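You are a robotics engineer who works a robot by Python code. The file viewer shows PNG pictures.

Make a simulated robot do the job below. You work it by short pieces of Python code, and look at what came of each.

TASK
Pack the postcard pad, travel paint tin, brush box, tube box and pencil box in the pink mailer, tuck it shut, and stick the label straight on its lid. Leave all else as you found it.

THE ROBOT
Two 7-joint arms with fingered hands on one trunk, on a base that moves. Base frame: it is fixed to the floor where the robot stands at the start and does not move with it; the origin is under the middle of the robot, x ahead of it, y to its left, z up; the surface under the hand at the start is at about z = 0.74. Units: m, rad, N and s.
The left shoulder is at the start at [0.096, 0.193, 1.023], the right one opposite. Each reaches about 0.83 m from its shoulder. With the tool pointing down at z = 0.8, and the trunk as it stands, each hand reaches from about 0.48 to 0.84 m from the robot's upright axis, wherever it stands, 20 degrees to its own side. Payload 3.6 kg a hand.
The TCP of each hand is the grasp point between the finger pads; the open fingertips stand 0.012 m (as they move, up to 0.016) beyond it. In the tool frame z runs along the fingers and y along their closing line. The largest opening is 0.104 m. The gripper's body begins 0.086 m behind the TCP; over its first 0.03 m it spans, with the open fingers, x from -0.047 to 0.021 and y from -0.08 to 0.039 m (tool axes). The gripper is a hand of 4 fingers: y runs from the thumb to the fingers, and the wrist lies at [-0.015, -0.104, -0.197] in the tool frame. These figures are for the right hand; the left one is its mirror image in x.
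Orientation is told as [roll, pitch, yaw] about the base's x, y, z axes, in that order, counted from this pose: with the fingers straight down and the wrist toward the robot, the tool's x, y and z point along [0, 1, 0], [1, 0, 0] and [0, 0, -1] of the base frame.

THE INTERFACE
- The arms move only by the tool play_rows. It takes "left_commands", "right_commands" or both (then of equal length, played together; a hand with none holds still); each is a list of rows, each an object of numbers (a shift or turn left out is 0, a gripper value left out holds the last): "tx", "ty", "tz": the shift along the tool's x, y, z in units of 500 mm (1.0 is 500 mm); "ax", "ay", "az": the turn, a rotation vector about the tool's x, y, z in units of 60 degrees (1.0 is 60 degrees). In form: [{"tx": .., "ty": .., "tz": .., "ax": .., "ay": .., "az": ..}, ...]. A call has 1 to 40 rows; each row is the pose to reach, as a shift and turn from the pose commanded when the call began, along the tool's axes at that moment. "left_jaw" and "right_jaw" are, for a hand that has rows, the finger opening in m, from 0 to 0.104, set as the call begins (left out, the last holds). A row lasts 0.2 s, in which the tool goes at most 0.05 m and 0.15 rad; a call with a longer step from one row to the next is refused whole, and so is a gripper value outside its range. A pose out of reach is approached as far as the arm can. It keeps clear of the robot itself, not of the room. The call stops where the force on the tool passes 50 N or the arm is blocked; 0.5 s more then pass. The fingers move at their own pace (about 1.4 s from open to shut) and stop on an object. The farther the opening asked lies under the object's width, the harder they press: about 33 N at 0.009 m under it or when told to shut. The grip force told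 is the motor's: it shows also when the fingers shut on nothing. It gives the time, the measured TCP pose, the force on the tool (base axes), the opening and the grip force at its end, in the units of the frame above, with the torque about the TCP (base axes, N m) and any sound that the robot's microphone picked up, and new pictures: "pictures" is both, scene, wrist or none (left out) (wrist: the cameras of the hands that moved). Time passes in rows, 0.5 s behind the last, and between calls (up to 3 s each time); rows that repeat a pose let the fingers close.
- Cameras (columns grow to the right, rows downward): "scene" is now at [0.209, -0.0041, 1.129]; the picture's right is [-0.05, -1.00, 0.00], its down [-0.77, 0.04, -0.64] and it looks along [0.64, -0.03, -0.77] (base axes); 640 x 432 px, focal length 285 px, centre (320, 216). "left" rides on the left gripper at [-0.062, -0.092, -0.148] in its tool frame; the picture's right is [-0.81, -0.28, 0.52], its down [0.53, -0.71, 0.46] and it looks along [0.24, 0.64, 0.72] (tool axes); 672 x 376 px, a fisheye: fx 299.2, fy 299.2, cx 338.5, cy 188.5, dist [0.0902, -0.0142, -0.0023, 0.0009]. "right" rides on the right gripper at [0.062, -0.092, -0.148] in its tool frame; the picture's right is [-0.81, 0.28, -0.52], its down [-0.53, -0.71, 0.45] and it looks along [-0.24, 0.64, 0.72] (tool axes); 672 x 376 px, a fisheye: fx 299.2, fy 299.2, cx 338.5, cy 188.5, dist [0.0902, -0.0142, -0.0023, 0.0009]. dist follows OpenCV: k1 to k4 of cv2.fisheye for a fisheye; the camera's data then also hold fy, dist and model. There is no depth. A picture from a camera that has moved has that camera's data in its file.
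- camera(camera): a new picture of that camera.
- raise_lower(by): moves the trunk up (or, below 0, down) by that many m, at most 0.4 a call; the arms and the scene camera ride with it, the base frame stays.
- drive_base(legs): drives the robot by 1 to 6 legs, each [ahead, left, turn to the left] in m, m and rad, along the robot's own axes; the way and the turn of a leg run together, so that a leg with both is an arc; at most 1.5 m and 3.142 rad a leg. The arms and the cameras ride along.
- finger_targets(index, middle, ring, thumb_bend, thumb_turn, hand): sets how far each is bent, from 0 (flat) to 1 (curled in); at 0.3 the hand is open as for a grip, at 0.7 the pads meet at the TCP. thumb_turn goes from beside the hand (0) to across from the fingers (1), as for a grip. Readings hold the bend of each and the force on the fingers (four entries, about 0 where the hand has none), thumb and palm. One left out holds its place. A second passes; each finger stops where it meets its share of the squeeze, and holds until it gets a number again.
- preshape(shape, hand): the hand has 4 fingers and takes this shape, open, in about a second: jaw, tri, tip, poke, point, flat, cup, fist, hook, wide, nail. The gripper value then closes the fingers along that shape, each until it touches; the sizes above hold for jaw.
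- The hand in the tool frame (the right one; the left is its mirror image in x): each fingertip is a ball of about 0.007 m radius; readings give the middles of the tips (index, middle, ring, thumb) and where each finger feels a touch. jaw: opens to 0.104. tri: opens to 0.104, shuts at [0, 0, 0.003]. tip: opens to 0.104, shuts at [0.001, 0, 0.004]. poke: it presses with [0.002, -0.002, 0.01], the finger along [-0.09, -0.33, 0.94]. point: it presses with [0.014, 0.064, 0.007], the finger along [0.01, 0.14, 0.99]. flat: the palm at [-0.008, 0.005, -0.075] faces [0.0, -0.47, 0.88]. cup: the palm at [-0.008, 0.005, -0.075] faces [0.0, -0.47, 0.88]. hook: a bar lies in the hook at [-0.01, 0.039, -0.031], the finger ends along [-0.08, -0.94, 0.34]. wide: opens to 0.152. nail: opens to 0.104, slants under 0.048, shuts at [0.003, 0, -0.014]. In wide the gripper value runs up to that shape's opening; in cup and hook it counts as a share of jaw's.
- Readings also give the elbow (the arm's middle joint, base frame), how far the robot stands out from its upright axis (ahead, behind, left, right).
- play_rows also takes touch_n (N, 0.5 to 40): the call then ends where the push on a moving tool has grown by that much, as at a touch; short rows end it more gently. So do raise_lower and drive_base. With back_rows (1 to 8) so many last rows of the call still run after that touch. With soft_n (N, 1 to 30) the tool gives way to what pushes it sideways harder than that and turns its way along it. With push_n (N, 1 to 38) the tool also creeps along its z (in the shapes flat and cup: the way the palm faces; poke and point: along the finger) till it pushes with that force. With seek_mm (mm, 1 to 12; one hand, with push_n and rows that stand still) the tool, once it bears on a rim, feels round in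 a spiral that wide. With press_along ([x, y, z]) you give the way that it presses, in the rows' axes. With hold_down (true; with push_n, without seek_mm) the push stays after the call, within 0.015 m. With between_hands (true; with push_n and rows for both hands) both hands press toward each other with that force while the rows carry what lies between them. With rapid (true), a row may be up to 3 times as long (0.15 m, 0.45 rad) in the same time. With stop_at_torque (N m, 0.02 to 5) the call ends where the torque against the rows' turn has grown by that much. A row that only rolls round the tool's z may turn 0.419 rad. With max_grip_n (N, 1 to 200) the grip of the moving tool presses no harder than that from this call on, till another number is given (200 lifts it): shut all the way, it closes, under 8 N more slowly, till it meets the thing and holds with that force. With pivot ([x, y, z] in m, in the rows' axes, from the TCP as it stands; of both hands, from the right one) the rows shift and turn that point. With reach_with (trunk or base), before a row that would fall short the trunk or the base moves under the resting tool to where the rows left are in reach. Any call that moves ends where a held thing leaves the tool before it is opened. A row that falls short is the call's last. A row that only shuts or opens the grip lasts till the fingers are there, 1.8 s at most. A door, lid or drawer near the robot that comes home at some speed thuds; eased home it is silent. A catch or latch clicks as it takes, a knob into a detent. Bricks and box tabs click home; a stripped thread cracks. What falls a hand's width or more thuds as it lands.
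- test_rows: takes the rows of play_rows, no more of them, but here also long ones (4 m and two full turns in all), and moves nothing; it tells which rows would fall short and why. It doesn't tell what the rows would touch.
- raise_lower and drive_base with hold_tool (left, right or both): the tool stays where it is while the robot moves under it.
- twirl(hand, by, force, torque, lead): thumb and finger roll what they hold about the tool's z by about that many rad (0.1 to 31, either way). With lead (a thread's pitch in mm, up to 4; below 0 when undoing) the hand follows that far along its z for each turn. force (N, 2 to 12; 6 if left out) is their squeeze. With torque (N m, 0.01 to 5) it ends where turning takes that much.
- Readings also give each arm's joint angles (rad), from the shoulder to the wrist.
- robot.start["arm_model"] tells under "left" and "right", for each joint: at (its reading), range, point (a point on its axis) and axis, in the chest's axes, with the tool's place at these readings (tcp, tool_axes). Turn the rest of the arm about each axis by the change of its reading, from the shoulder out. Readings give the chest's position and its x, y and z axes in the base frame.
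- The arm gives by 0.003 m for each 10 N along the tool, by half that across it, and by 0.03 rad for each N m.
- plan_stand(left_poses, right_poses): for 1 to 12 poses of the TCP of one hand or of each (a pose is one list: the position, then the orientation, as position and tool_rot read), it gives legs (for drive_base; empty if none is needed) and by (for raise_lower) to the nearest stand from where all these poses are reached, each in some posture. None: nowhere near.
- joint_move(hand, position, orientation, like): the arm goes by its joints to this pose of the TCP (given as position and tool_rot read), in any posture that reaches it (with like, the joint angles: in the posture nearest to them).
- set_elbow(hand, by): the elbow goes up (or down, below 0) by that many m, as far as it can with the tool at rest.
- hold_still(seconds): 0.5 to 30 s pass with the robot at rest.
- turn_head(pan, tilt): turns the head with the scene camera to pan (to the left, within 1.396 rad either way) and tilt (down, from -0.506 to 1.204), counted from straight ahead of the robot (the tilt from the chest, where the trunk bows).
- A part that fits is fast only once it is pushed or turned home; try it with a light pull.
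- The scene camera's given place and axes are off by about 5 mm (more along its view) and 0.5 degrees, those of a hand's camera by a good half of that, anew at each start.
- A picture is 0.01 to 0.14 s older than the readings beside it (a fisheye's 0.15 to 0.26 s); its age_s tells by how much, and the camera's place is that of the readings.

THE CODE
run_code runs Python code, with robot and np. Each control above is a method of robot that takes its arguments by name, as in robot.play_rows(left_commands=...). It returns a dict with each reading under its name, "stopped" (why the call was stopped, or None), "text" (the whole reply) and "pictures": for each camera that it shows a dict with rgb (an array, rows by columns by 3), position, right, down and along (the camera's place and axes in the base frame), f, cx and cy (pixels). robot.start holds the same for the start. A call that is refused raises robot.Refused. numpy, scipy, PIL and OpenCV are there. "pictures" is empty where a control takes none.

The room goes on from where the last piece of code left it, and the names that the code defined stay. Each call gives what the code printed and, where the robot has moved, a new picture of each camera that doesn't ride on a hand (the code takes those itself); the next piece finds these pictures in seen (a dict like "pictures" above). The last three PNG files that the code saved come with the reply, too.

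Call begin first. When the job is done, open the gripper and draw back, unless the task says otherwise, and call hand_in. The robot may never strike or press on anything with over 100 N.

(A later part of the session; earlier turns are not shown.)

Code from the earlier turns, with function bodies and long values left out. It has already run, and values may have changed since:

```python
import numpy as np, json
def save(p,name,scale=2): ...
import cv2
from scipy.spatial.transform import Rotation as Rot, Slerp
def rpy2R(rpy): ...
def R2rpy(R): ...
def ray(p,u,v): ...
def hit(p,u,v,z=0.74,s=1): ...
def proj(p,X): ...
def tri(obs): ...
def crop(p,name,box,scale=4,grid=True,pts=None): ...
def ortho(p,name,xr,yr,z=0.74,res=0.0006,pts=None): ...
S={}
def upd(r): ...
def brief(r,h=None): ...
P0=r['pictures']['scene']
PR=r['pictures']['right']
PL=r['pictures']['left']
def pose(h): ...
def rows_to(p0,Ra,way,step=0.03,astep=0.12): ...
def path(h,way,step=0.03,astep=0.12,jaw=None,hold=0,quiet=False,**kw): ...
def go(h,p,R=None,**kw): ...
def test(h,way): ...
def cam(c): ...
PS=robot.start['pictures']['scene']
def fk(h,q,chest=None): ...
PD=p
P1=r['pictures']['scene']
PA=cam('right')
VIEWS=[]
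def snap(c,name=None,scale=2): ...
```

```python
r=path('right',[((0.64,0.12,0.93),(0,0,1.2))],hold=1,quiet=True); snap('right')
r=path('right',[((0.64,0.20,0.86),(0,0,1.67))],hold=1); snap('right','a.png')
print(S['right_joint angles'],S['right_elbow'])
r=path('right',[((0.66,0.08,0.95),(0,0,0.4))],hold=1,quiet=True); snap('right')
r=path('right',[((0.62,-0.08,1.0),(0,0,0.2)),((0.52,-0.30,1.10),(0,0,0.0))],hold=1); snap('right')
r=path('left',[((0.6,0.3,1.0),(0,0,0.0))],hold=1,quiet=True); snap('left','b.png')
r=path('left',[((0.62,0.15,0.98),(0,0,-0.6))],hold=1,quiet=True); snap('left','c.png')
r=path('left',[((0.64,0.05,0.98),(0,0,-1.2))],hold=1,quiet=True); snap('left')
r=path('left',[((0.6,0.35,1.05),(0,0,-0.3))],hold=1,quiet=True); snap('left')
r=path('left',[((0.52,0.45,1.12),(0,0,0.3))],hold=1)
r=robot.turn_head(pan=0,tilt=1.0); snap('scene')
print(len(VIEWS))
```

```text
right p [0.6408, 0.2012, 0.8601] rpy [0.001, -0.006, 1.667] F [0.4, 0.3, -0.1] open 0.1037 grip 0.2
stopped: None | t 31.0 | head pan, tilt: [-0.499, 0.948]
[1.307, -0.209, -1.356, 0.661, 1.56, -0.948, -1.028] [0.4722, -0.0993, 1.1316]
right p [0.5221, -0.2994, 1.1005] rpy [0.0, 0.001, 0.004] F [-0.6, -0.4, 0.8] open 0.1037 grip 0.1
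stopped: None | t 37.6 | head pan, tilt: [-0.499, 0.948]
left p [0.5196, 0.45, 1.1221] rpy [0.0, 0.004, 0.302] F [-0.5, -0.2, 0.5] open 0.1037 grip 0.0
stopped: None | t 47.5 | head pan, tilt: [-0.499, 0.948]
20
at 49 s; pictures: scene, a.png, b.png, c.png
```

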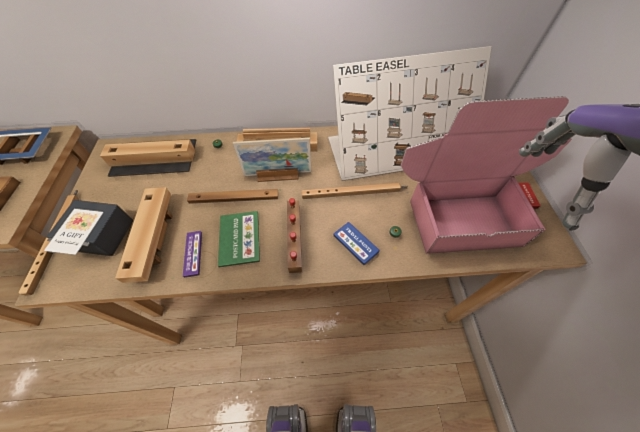

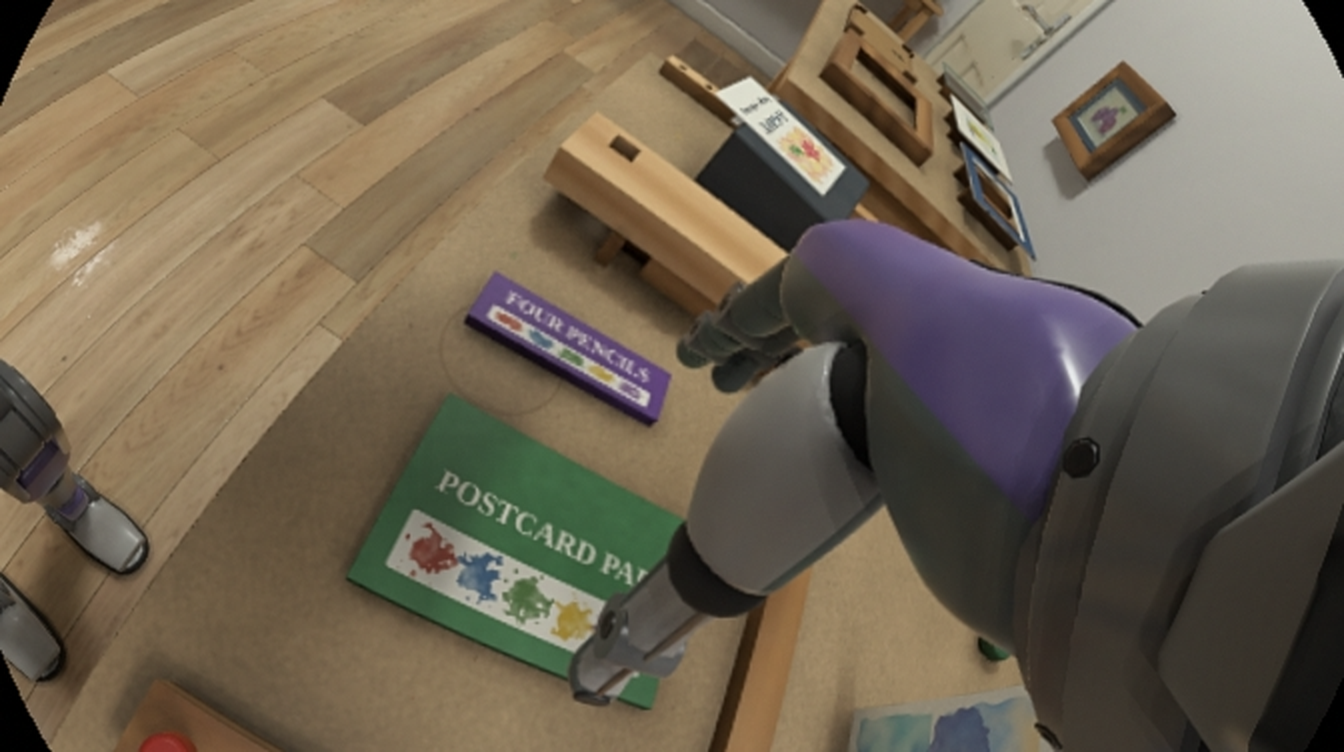

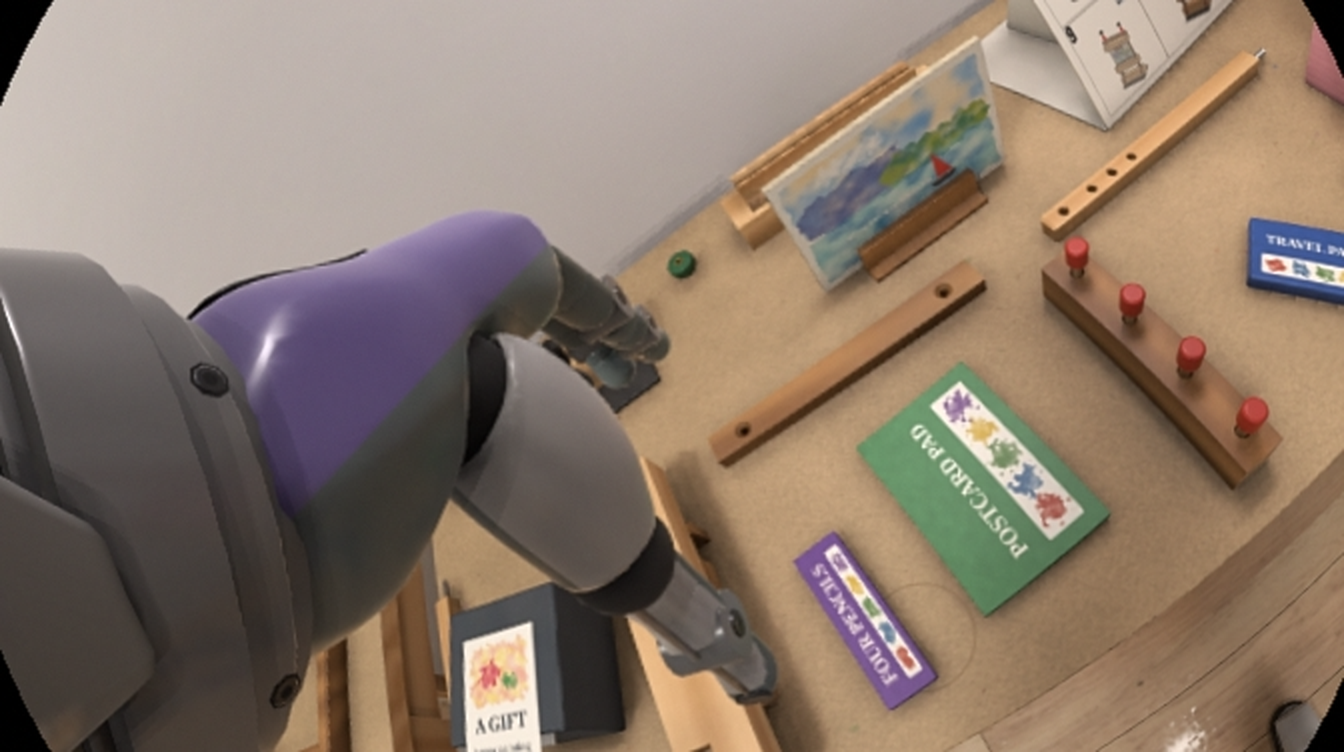

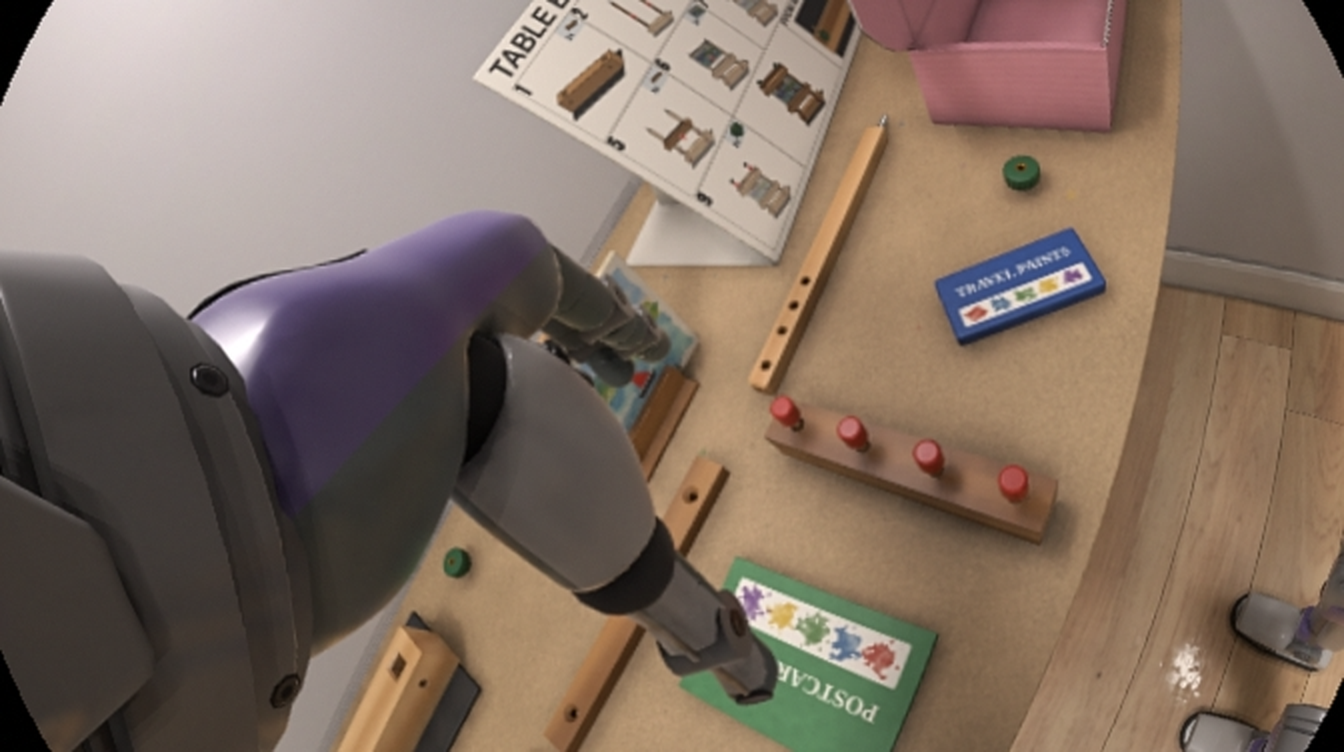

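```python
from scipy.optimize import least_squares
CAL={c:np.zeros(6) for c in('scene','left','right')}
def corr(p,d=None):
    d=CAL[p['cam']] if d is None else d
    raw=p.get('raw',p)
    Rc=np.stack([raw['right'],raw['down'],raw['along']],1)
    U,_,Vt=np.linalg.svd(Rc); Rc=U@Vt
    q=dict(p); q['raw']={k:raw[k] for k in('position','right','down','along')}
    q['position']=np.array(raw['position'])+Rc@d[:3]
    Rn=Rc@Rot.from_rotvec(d[3:]).as_matrix(); q['right'],q['down'],q['along']=Rn.T
    return q
def patch(p,c,half,res=0.0005):
    xs=c[0]+np.arange(half,-half-1e-9,-res); ys=c[1]+np.arange(half,-half-1e-9,-res)
    Y,X=np.meshgrid(ys,xs); P=np.stack([X,Y,np.full_like(X,c[2])],-1)
    uv=proj(p,P).astype(np.float32)
    return cv2.remap(np.asarray(p['rgb']).astype(np.uint8),uv[...,0],uv[...,1],cv2.INTER_CUBIC)
def match(ref,p,c,half=0.014,srch=0.014,res=0.0005):
    T=cv2.GaussianBlur(patch(ref,c,half,res),(0,0),1.5); I=cv2.GaussianBlur(patch(p,c,half+srch,res),(0,0),1.0)
    M=cv2.matchTemplate(I,T,cv2.TM_CCOEFF_NORMED); _,mx,_,(j,i)=cv2.minMaxLoc(M)
    if not(0<i<M.shape[0]-1 and 0<j<M.shape[1]-1): return 0,None
    di=0.5*(M[i-1,j]-M[i+1,j])/(M[i-1,j]-2*M[i,j]+M[i+1,j]); dj=0.5*(M[i,j-1]-M[i,j+1])/(M[i,j-1]-2*M[i,j]+M[i,j+1])
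    X=np.array([c[0]+srch-(i+di)*res,c[1]+srch-(j+dj)*res,c[2]])
    return mx,proj(p,X)
refA=VIEWS[10]; refB=VIEWS[9]; refL=VIEWS[7]
seeds=[(refA,hit(refA,u,v,z,2)) for u,v,z in [(335,372,.747),(390,348,.747),(445,322,.747),(310,335,.747),(420,295,.747),(232,235,.75),(320,205,.75)]]
seeds+=[(refB,hit(refB,u,v,z,2)) for u,v,z in [(412,530,.752),(425,585,.752),(440,638,.752),(445,342,.755),(487,365,.755)]]
seeds+=[(refL,hit(refL,u,v,z,2)) for u,v,z in [(728,495,.82),(726,540,.82),(850,383,.8),(907,588,.8),(686,299,.79),(836,229,.79)]]
def collect(seeds):
    obs=[]
    for k,(ref,c) in enumerate(seeds):
        for vi,p in enumerate(VIEWS):
            q=corr(p); uv=proj(q,c)
            if not(8<uv[0]<p['rgb'].shape[1]-8 and 8<uv[1]<p['rgb'].shape[0]-8): continue
            s,uv=match(corr(ref),q,c)
            if s>0.8: obs.append((k,vi,uv))
    return obs
def ba(seeds,obs):
    n=len(seeds); names=['scene','left','right']; nv=len(VIEWS)
    def res(x):
        cal={c:x[6*i:6*i+6] for i,c in enumerate(names)}; X=x[18:18+3*n].reshape(n,3); dv=x[18+3*n:].reshape(nv,6)
        Q=[corr(p,cal[p['cam']]+dv[i]) for i,p in enumerate(VIEWS)]
        r=[(proj(Q[vi],X[k])-uv)/0.4 for k,vi,uv in obs]
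        return np.r_[np.concatenate(r),x[:18]/np.tile([.004]*3+[.007]*3,3),(dv/np.array([.0005]*3+[.001]*3)).ravel(),(X-np.array([s[1] for s in seeds])).ravel()/0.05]
    x0=np.r_[np.concatenate([CAL[c] for c in names]),np.array([s[1] for s in seeds]).ravel(),np.zeros(6*nv)]
    o=least_squares(res,x0,loss='soft_l1',x_scale=0.001,max_nfev=25)
    for i,c in enumerate(names): CAL[c]=o.x[6*i:6*i+6]
    e=res(o.x)[:2*len(obs)]*0.4
    print('obs',len(obs),'rms px',np.sqrt(np.mean(e**2)),'median',np.median(abs(e)))
    return o.x[18:18+3*n].reshape(n,3),o.x[18+3*n:].reshape(nv,6)
obs=collect(seeds); X,dv=ba(seeds,obs)
seeds=[(s[0],x) for s,x in zip(seeds,X)]
obs=collect(seeds); X,dv=ba(seeds,obs)
print(CAL); print(np.c_[X,[sum(o[0]==k for o in obs) for k in range(len(X))]]); print(dv*1000)
```

```text
obs 200 rms px 0.5320198738964084 median 0.05388101473162976
obs 230 rms px 0.5832510407208787 median 0.05596584897740797
{'scene': array([ 0.0051,  0.0018, -0.0056,  0.0031, -0.0074,  0.0023]), 'left': array([ 0.0001,  0.0046,  0.0023, -0.0016,  0.0026, -0.0003]), 'right': array([ 0.0018,  0.0022,  0.0004,  0.0059,  0.0018, -0.0064])}
[[ 0.5998  0.1781  0.7446 17.    ]
 [ 0.643   0.1842  0.7447 17.    ]
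 [ 0.6909  0.1932  0.7447 15.    ]
 [ 0.5928  0.2104  0.7444 17.    ]
 [ 0.6816  0.2209  0.7447 15.    ]
 [ 0.5617  0.3056  0.7465 13.    ]
 [ 0.6331  0.3197  0.7462 14.    ]
 [ 0.6435 -0.0619  0.7515 15.    ]
 [ 0.6164 -0.0861  0.7514 15.    ]
 [ 0.5907 -0.1095  0.7514 13.    ]
 [ 0.778  -0.0094  0.755  15.    ]
 [ 0.7807 -0.0454  0.7554 15.    ]
 [ 0.6512  0.5634  0.8125  8.    ]
 [ 0.6106  0.5686  0.8126  7.    ]
 [ 0.7364  0.4419  0.7917  9.    ]
 [ 0.5461  0.4291  0.7921 10.    ]
 [ 0.9164  0.6087  0.7872  6.    ]
 [ 0.9317  0.4178  0.787   9.    ]]
[[-0.0192  0.0356 -0.1213 -0.1419 -0.2839 -0.122 ]
 [-0.034   0.127   0.0627 -0.1671 -0.0232 -0.1677]
 [ 0.063  -0.1859  0.0145  0.5013  0.178   0.2891]
 [ 0.1226  0.1482 -0.0305 -0.3223  0.2141  0.0222]
 [ 0.0322 -0.1185 -0.1223  0.4394 -0.1817  0.0229]
 [-0.4161  0.4166 -0.3348 -1.7493 -0.9298  0.3332]
 [-0.     -0.      0.      0.      0.     -0.    ]
 [ 4.0062 -3.2656 -0.1004  2.672   5.2726 -0.0026]
 [ 0.0574  0.3151 -0.0489 -0.3808 -0.0571 -0.6449]
 [-0.3932  0.027  -0.0923  0.1362 -0.6426 -0.3031]
 [-0.5906  0.3067  0.1935 -0.9011 -0.3131 -0.2007]
 [ 0.036  -0.0706 -0.2657  0.1476 -0.0363  0.2581]
 [ 0.4884 -0.4476  0.6322 -0.0738  1.2095  1.257 ]
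 [ 0.0015  0.2681 -0.2072  0.0884 -0.261  -0.7738]
 [ 0.274  -0.2764  0.1208  0.4623  0.8101  0.5601]
 [-0.0219  0.6198 -0.0345 -1.4392 -0.2682 -1.0239]
 [ 0.3309 -0.9903  0.3242  0.928   0.4322 -0.3958]
 [-2.0124  3.2476  0.0389 -2.3633 -2.0496 -0.0147]
 [ 0.0575 -0.2388  0.1364  3.5095  0.593   1.2428]
 [-0.0804 -0.1026  0.0207  0.2278 -0.1954  0.0318]]
at 49 s; pictures: none, as the robot has not moved
```

```python
VIEWS[:]=[corr(p) for p in VIEWS]
def snap(c,name=None,scale=2,wait=True):
    if wait and c!='scene': upd(robot.hold_still(seconds=0.6))
    p=cam(c); p=dict(p); p['cam']=c; p=corr(p); VIEWS.append(p)
    if name: save(p,name,scale)
    return p
ortho(VIEWS[11],'a.png',(0.5,0.76),(0.1,0.38),z=0.7447,res=0.0003)
ortho(VIEWS[9],'b.png',(0.52,0.72),(-0.24,0.0),z=0.7514,res=0.0003)
crop(VIEWS[12],'c.png',(160,120,350,370),scale=4)
```

```text
at 49 s; pictures: a.png, b.png, c.png
```

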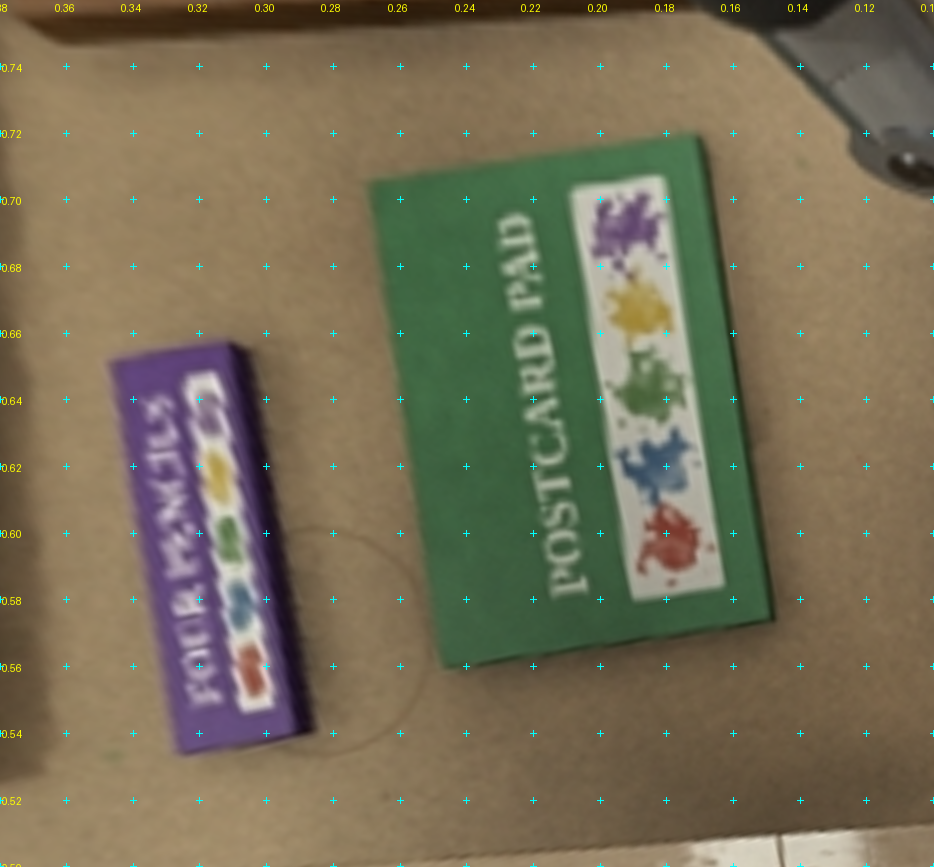

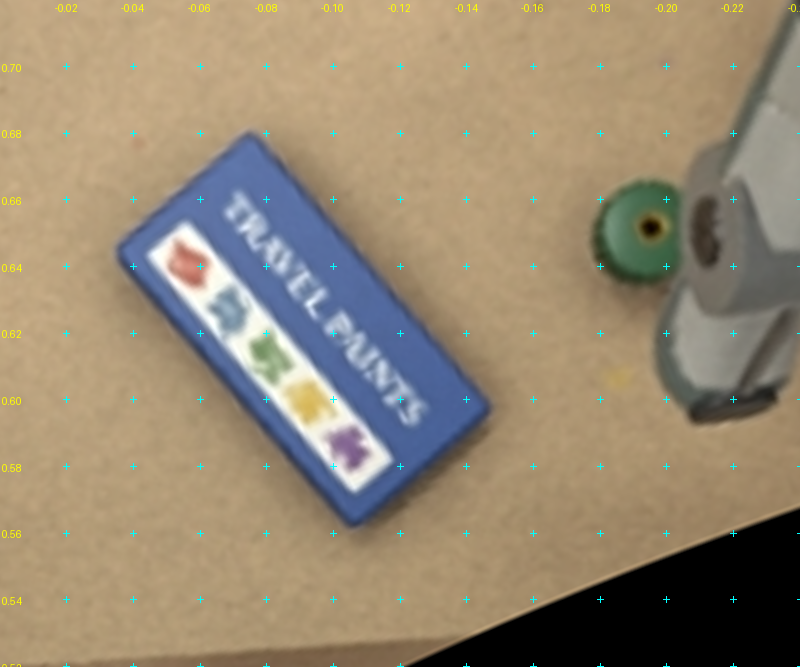

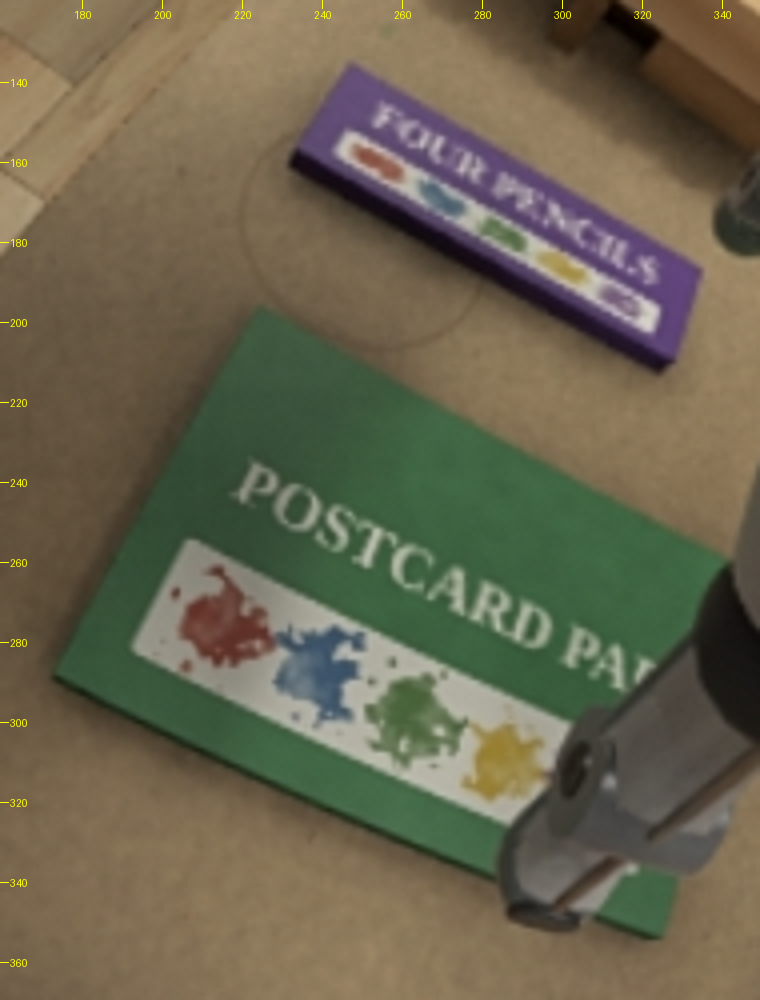

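```python
r=robot.drive_base(legs=[[0.0,0.2,0.0]]); brief(r); print(r['robot x, y, heading'])
r=robot.raise_lower(by=-0.10); brief(r); print(r['chest position'],r['chest axes'])
r=robot.preshape(shape='wide',hand='right'); upd(r); print(r['right_fingertips'],r['right_opening'],r['right_bend'])
PAD=np.array([0.6398,0.2092]); yawP=np.radians(8.6+90)
r=path('right',[((0.6,0.05,0.95),(0,0,0.8)),((PAD[0],PAD[1],0.86),(0,0,yawP))],hold=2,jaw=0.118)
print(r['right_fingertips'],r['right_opening'],r['right_bend'],r['right_joint angles'],r['right_elbow'])
r=go('right',(PAD[0],PAD[1],0.86),(0,0,yawP),hold=4,jaw=0.100)
print(r['right_fingertips'],r['right_opening'],r['right_bend'])
p=snap('right','a.png')
r=robot.turn_head(pan=0,tilt=0.95); p=snap('scene'); crop(p,'b.png',(220,90,460,300),4)
```

```text
left p [0.5172, 0.6444, 1.1216] rpy [0.002, 0.004, 0.304] F [-0.8, 0.6, 0.3] open 0.1037 grip 0.0
right p [0.5225, -0.1058, 1.0991] rpy [0.0, 0.0, 0.007] F [0.0, 0.0, 0.3] open 0.1037 grip 0.0
stopped: None | t 51.3 | head pan, tilt: [-0.003, 0.998]
[0.1757, 0.1958, 0.003]
left p [0.5168, 0.6451, 1.0238] rpy [0.004, 0.002, 0.305] F [-1.4, 0.2, -1.2] open 0.1037 grip 0.1
right p [0.5142, -0.1048, 0.9272] rpy [0.002, 0.22, 0.009] F [0.3, 0.6, 0.1] open 0.1037 grip 0.0
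stopped: None | t 53.1 | head pan, tilt: [-0.002, 0.998]
[0.228, 0.1941, 1.1795] [[0.8832, 0.0015, -0.469], [-0.0018, 1.0, -0.0001], [0.469, 0.0009, 0.8832]]
[[0.0057, 0.0806, -0.0131], [-0.0117, 0.0812, -0.0115], [-0.0274, 0.0813, -0.0155], [-0.0015, -0.0831, -0.0139]] 0.1488 [0.15, 0.17, 0.14, 0.0, 1.0]
right p [0.6402, 0.2108, 0.8575] rpy [0.005, 0.0, 1.719] F [0.3, -0.1, -0.2] open 0.116 grip 0.0
stopped: None | t 57.6 | head pan, tilt: [-0.003, 0.998]
[[0.0062, 0.0653, -0.0009], [-0.0105, 0.0661, -0.0005], [-0.0288, 0.0674, -0.0039], [-0.0009, -0.0674, -0.0018]] 0.116 [0.27, 0.27, 0.26, 0.13, 0.97] [1.457, 0.466, -1.086, 1.641, 1.477, -1.283, -0.75] [0.4907, -0.1153, 1.0138]
right p [0.6394, 0.2077, 0.8609] rpy [-0.005, 0.0, 1.719] F [1.2, -0.6, 0.7] open 0.096 grip 0.1
stopped: None | t 58.7 | head pan, tilt: [-0.002, 0.998]
[[0.006, 0.0561, 0.0027], [-0.0112, 0.0576, 0.0039], [-0.0267, 0.0584, 0.0003], [0.0008, -0.0568, 0.0017]] 0.096 [0.33, 0.31, 0.31, 0.34, 0.97]
at 60 s; pictures: scene, a.png, b.png
```

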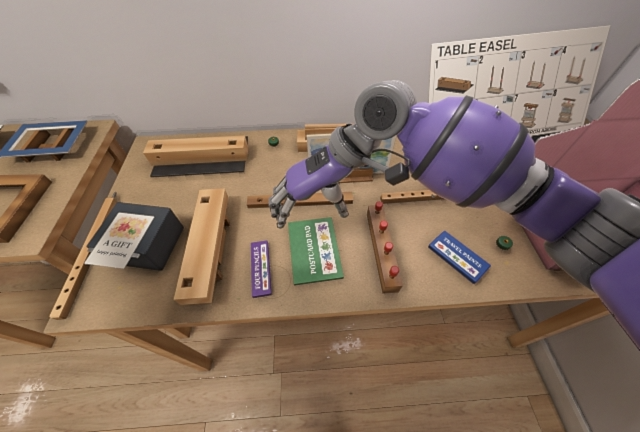

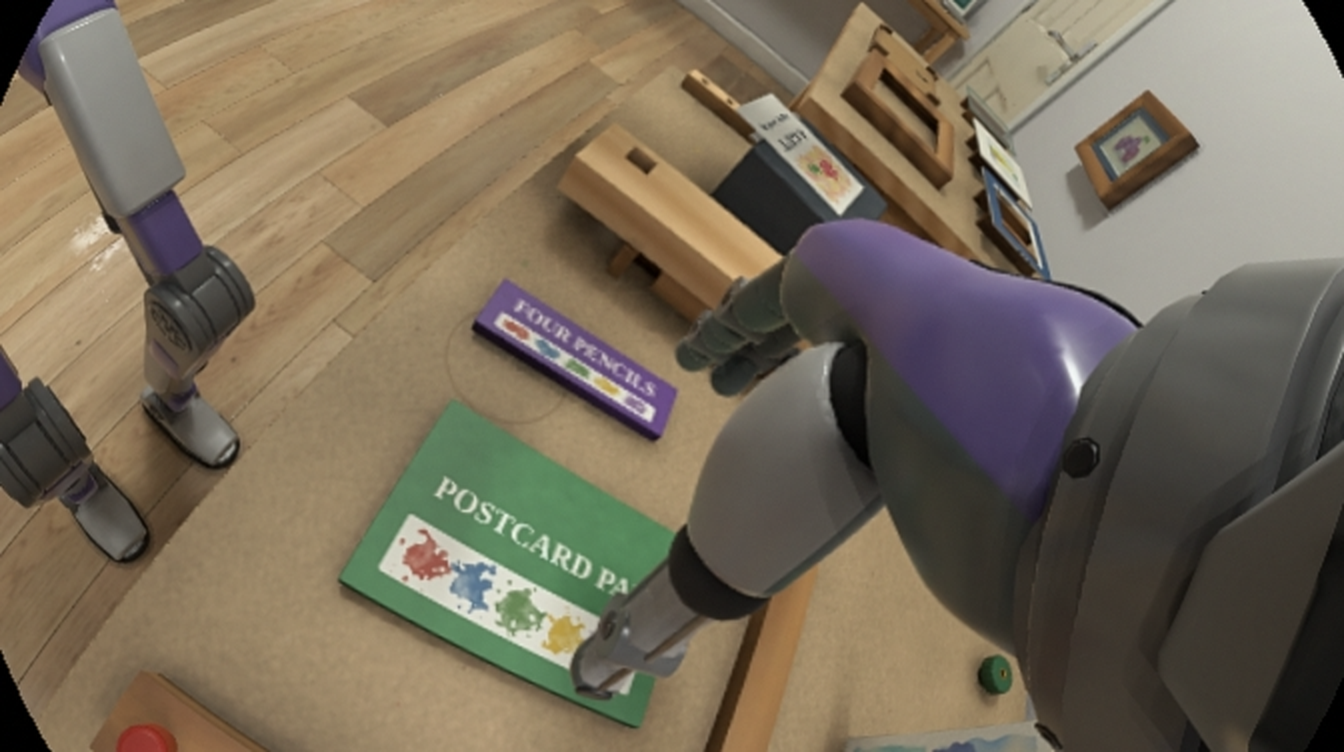

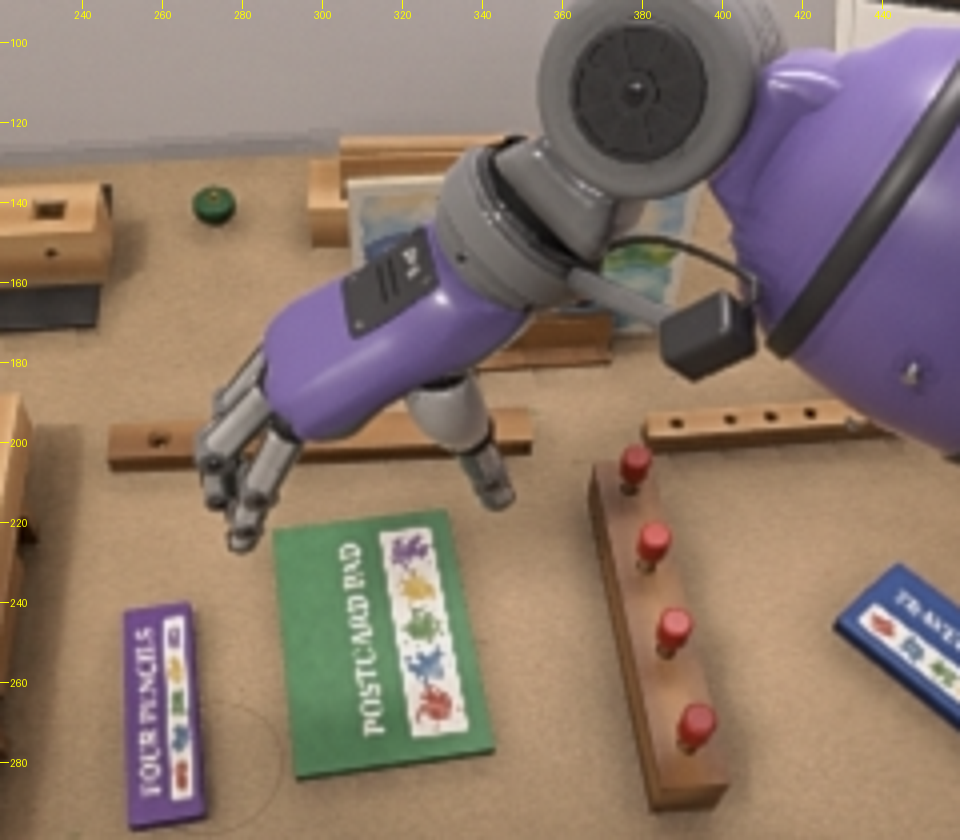

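```python
CMD={}
def cpose(h):
    p,R=pose(h)
    if h in CMD and np.linalg.norm(CMD[h][0]-p)<0.012 and Rot.from_matrix(CMD[h][1].T@R).magnitude()<0.06: return CMD[h]
    return p,R
def toR(R,Rc): return Rc if R is None else (rpy2R(R) if np.ndim(R)==1 else np.array(R))
def after(h,r,pt,Rt,special):
    p,R=pose(h)
    if r['stopped'] or special or np.linalg.norm(p-pt)>0.012: CMD.pop(h,None); return
    k=0.3 if np.linalg.norm(r[h+'_force'])<2.5 else 0.0
    CMD[h]=(pt+k*(p-pt),Rt@Rot.from_rotvec(k*Rot.from_matrix(Rt.T@R).as_rotvec()).as_matrix())
def path(h,way,step=0.03,astep=0.12,jaw=None,hold=0,quiet=False,**kw):
    p0,Ra=cpose(h); rows=rows_to(p0,Ra,way,step,astep); rows+= [rows[-1]]*hold
    assert len(rows)<=40,len(rows)
    Rt=Ra
    for _,R in way: Rt=toR(R,Rt)
    a={h+'_commands':rows}
    if jaw is not None: a[h+'_jaw']=jaw
    r=robot.play_rows(**a,**kw); upd(r)
    after(h,r,np.array(way[-1][0],float),Rt,any(k in kw for k in('push_n','soft_n','reach_with')))
    if not quiet: brief(r,h)
    return r
def stay(h,n=5,**kw):
    p,R=cpose(h); return path(h,[(p,R)],hold=n-1,**kw)
def rel(h,d,**kw):
    p,R=cpose(h); return path(h,[(p+np.array(d),R)],**kw)
def tips(h):
    p,R=pose(h); return p+np.array(S[h+'_fingertips'])@R.T
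def brief(r,h=None):
    upd(r)
    for hh in ([h] if h else ['left','right']):
        if hh+'_position' in r:
            print(hh,'p',r[hh+'_position'],'rpy',r[hh+'_tool_rot'],'F',r[hh+'_force'],'open',r.get(hh+'_opening'),'grip',r.get(hh+'_finger_force'),r.get(hh+'_finger forces'))
    known=('clock','left_','right_','trunk','robot x','stands','chest','head')
    extra=[l for l in r['text'].split('\n') if not l.startswith(known)]
    if r['stopped'] or extra: print('  stopped:',r['stopped'],'|',extra)
def Rx(a): return Rot.from_rotvec([a,0,0]).as_matrix()
def Ry(a): return Rot.from_rotvec([0,a,0]).as_matrix()
def Rz(a): return Rot.from_rotvec([0,0,a]).as_matrix()
def drive(legs,**kw):
    r=robot.drive_base(legs=legs,**kw); CMD.clear(); brief(r); print('base',r['robot x, y, heading'],r['stands out']); return r
Rg=rpy2R((0,0,yawP))@Rx(-0.015)
pg=np.r_[PAD,0]+Rg@np.array([0.003,0,0])
r=go('right',(pg[0],pg[1],0.775),Rg,hold=3,jaw=0.112); print(tips('right'))
p=snap('right','a.png')
r=go('right',(pg[0],pg[1],0.738),Rg,step=0.002,touch_n=3); print(tips('right'))
p=snap('right','b.png'); print(tips('right')); brief(S|{'text':''},'right')
```

```text
right p [0.6366, 0.2092, 0.7766] rpy [0.001, -0.011, 1.719] F [0.3, 0.4, -0.4] open 0.11 grip 0.1 [0.0, 0.0, 0.0, 0.0, 0.0, 0.0]
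  stopped: None | ["right joints allow a turn about the tool's z of: [2.793, -2.269]"]
[[0.6215 0.2657 0.7741]
 [0.6382 0.2733 0.775 ]
 [0.6535 0.276  0.7796]
 [0.6461 0.1454 0.7771]]
right p [0.6355, 0.2095, 0.7551] rpy [-0.001, -0.012, 1.724] F [0.0, 0.8, 1.8] open 0.1081 grip 0.1 [0.1, 0.0, 0.1, 0.0, 2.1, 0.1]
  stopped: stopped in row 13 (right hand): the force on the tool changed by as much as was asked; the commanded pose now lies on the row's line, as far along as the tool got | ["right joints allow a turn about the tool's z of: [2.967, -2.269]", "stopped in row 13 (right hand): the force on the tool changed by as much as was asked; the commanded pose now lies on the row's line, as far along as the tool got"]
[[0.621  0.2669 0.7534]
 [0.6367 0.2736 0.7536]
 [0.6521 0.2764 0.7582]
 [0.6458 0.1456 0.7543]]
[[0.6211 0.2664 0.7531]
 [0.6368 0.2731 0.7532]
 [0.6522 0.2759 0.7578]
 [0.6455 0.1461 0.7554]]
right p [0.6356, 0.209, 0.7549] rpy [0.0, -0.01, 1.724] F [0.8, -0.9, 1.3] open 0.1098 grip 0.0 [0.0, 0.0, 0.0, 0.1, 2.0, 0.0]
  stopped: None | ['']
at 66 s; pictures: scene, a.png, b.png
```

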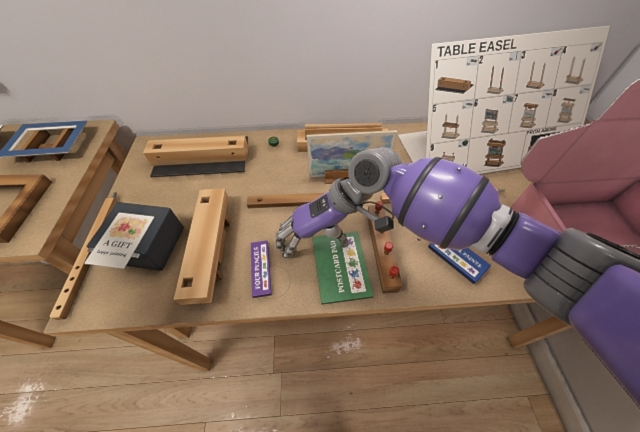

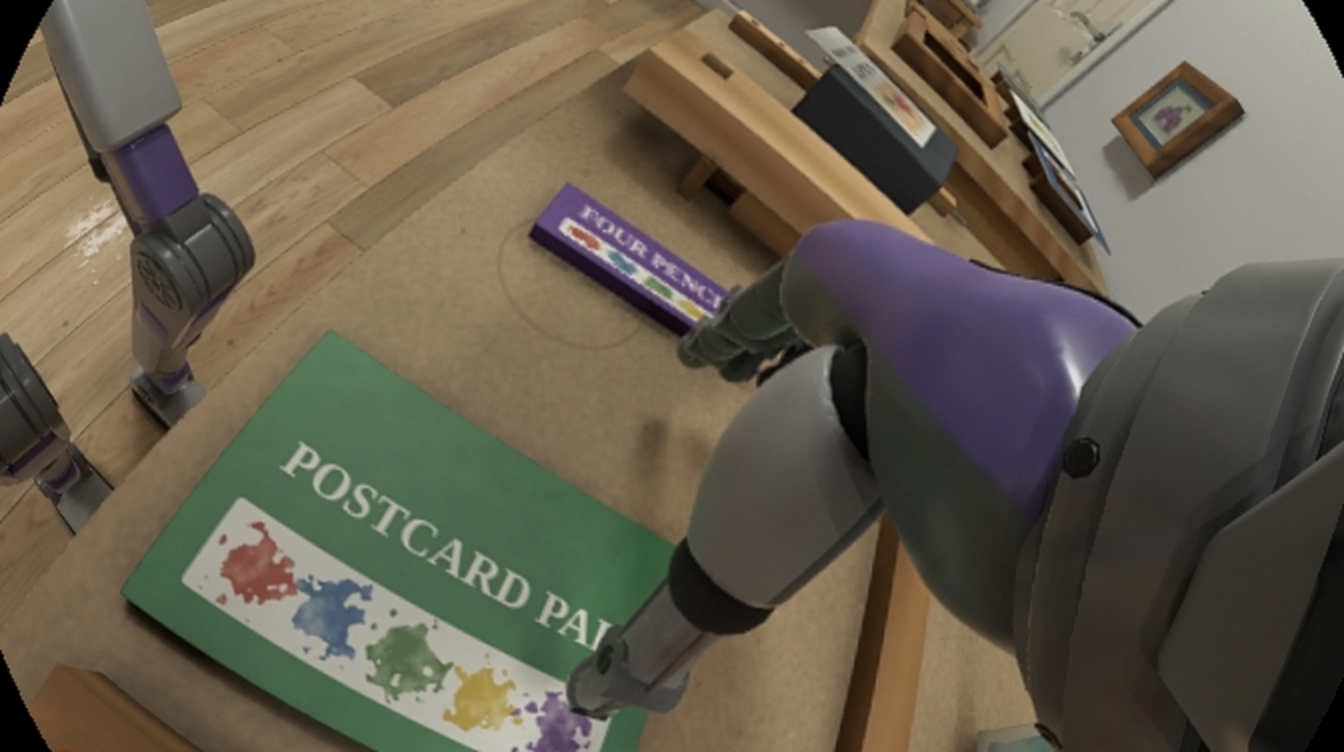

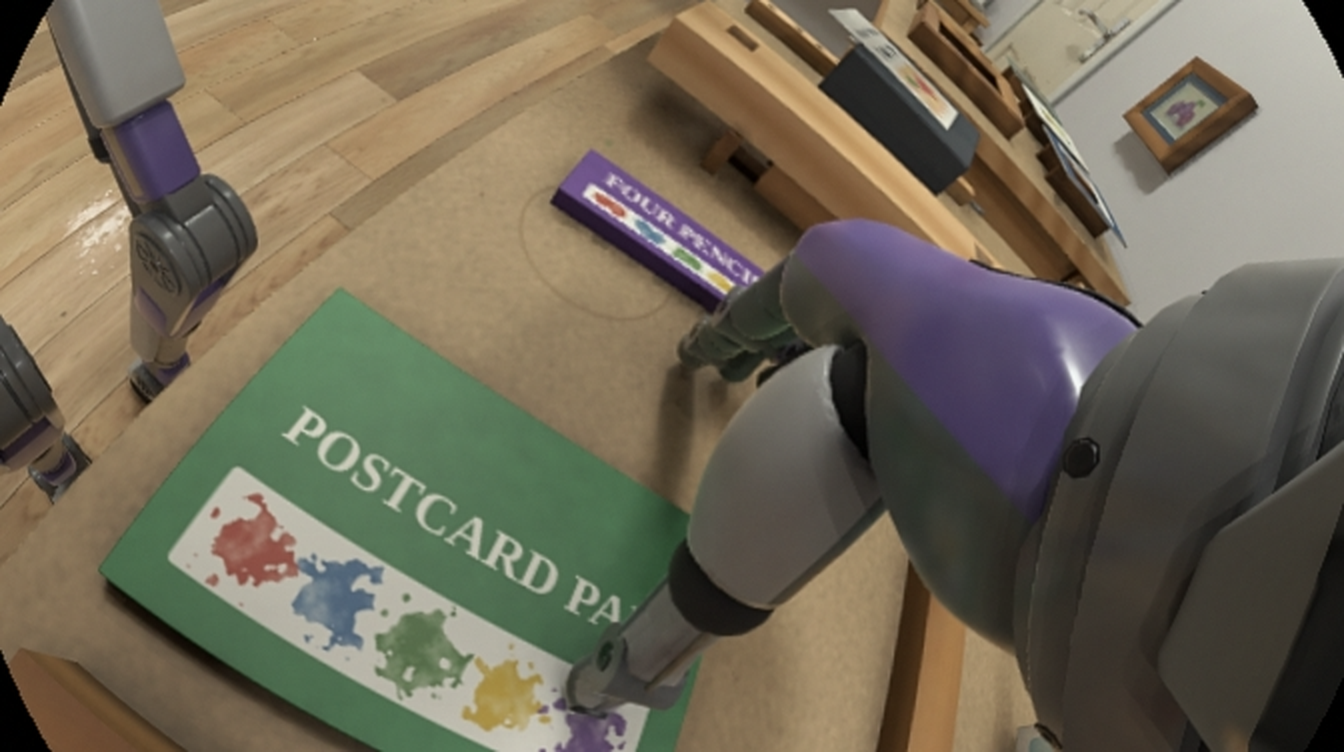

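```python
for i in (-4,-2,-1):
    print(VIEWS[i]['cam'],VIEWS[i]['position'],VIEWS[i]['age_s'])
ortho(VIEWS[-4],'a.png',(0.5,0.76),(0.04,0.38),z=0.7447,res=0.0004)
ortho(VIEWS[-2],'b.png',(0.5,0.76),(0.04,0.38),z=0.7447,res=0.0004)
p=snap('scene'); ortho(p,'c.png',(0.5,0.76),(0.04,0.38),z=0.7447,res=0.0004)
print(S['right_bend'],S['right_fingertips'],S['chest position'],S['right_joint angles'],S['clock'])
```

```text
right [0.5936 0.1082 1.0085] 0.204
right [0.5914 0.1071 0.9236] 0.217
right [0.5919 0.1059 0.9022] 0.196
[0.29, 0.28, 0.27, 0.38, 0.97] [[0.0056, 0.0589, 0.0024], [-0.011, 0.0631, 0.0023], [-0.0266, 0.0636, -0.0023], [-0.0002, -0.0637, -0.0011]] [0.2286, 0.1947, 1.1772] [1.309, 0.435, -1.145, 1.471, 1.422, -1.124, -0.955] 65.9
at 66 s; pictures: a.png, b.png, c.png
```

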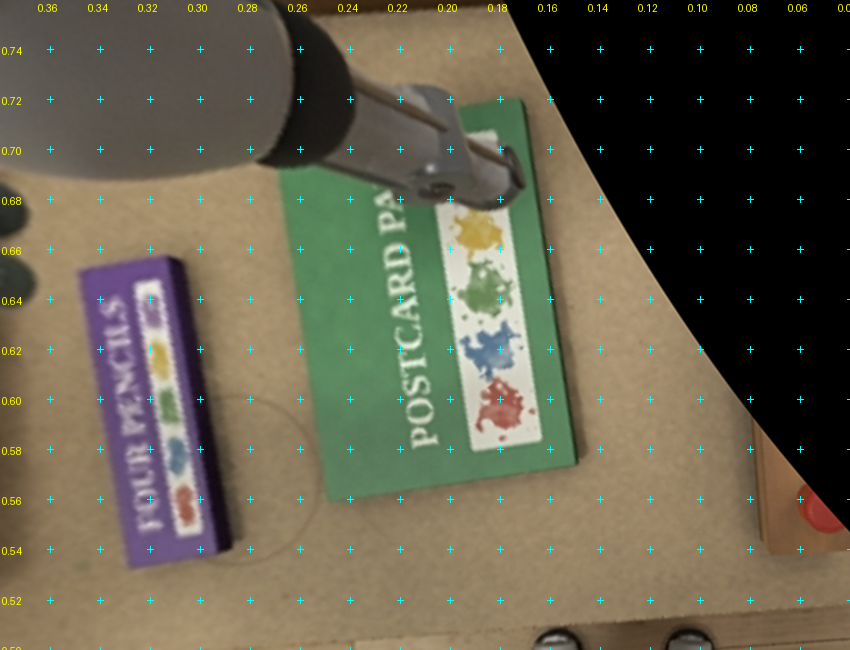

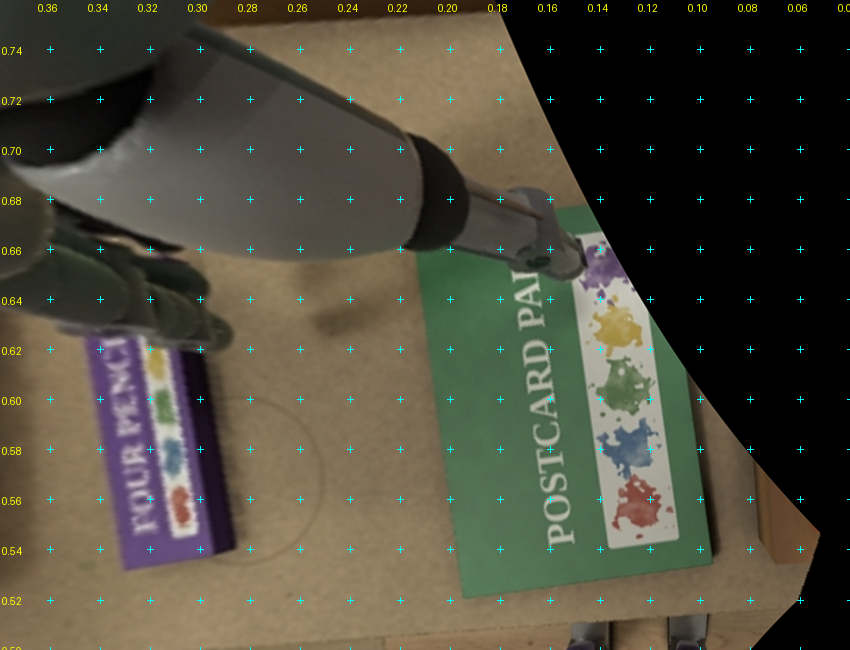

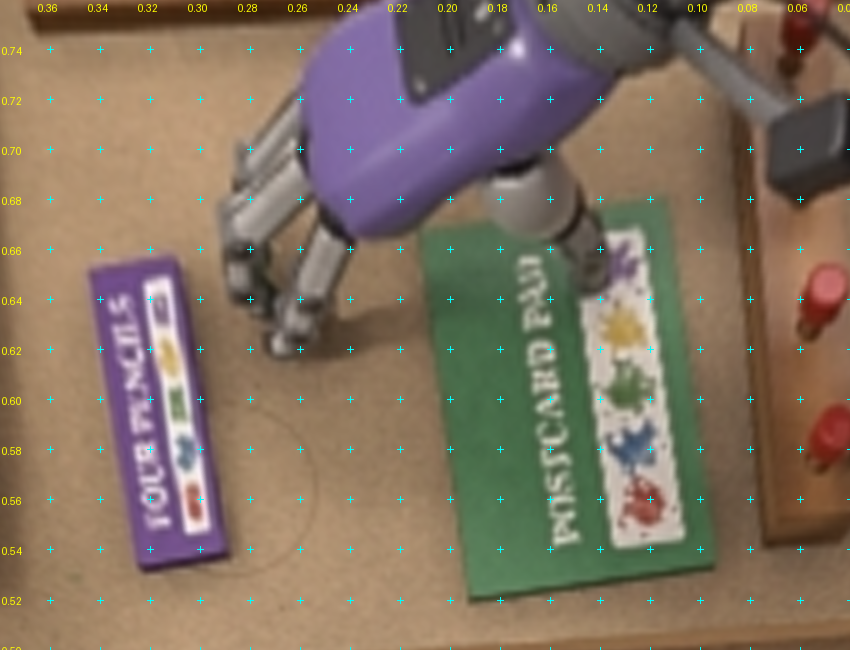

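```python
_b=brief
def brief(r,h=None):
    upd(r)
    for hh in ([h] if h else ['left','right']):
        if hh+'_position' in r:
            print(hh,'p',r[hh+'_position'],'rpy',r[hh+'_tool_rot'],'F',r[hh+'_force'],'open',r.get(hh+'_opening'),'grip',r.get(hh+'_finger_force'),r.get(hh+'_finger forces'))
    known=('clock','left_','right_','trunk','robot x','stands','chest','head','right joints allow','left joints allow')
    extra=[l for l in r['text'].split('\n') if l and not l.startswith(known)]
    if extra or r['stopped']: print('   >>',extra or r['stopped'])
r=rel('right',(0,0,0.03),step=0.01)
PAD=np.array([0.6012,0.1555]); yawP=np.radians(8.0+90)
Rg=rpy2R((0,0,yawP))
pg=np.r_[PAD,0]+Rg@np.array([0.003,0.000,0])
r=go('right',(pg[0],pg[1],0.785),Rg,step=0.015,hold=1)
r=go('right',(pg[0],pg[1],0.762),Rg,step=0.005,hold=2,touch_n=3); print(tips('right'))
p=snap('right','a.png')
p=snap('scene'); ortho(p,'c.png',(0.5,0.76),(0.04,0.38),z=0.7447,res=0.0004,pts=tips('right'))
ortho(VIEWS[-2],'b.png',(0.5,0.76),(0.04,0.38),z=0.7447,res=0.0004,pts=tips('right'))
```

```text
right p [0.6357, 0.2092, 0.7832] rpy [0.0, -0.012, 1.725] F [0.1, -0.2, 0.4] open 0.1098 grip 0.0 [0.0, 0.1, 0.0, 0.0, 0.0, 0.1]
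right p [0.5985, 0.1539, 0.7847] rpy [-0.005, -0.008, 1.713] F [-0.8, 0.1, 0.1] open 0.1101 grip 0.0 [0.0, 0.0, 0.0, 0.1, 0.0, 0.0]
right p [0.5981, 0.1546, 0.7619] rpy [-0.003, -0.008, 1.713] F [0.4, -0.3, 0.5] open 0.1094 grip 0.1 [0.0, 0.0, 0.0, 0.0, 0.0, 0.0]
[[0.5839 0.2104 0.7597]
 [0.6001 0.2186 0.7601]
 [0.6154 0.2213 0.7648]
 [0.6073 0.0916 0.7625]]
at 71 s; pictures: scene, a.png, c.png, b.png
```

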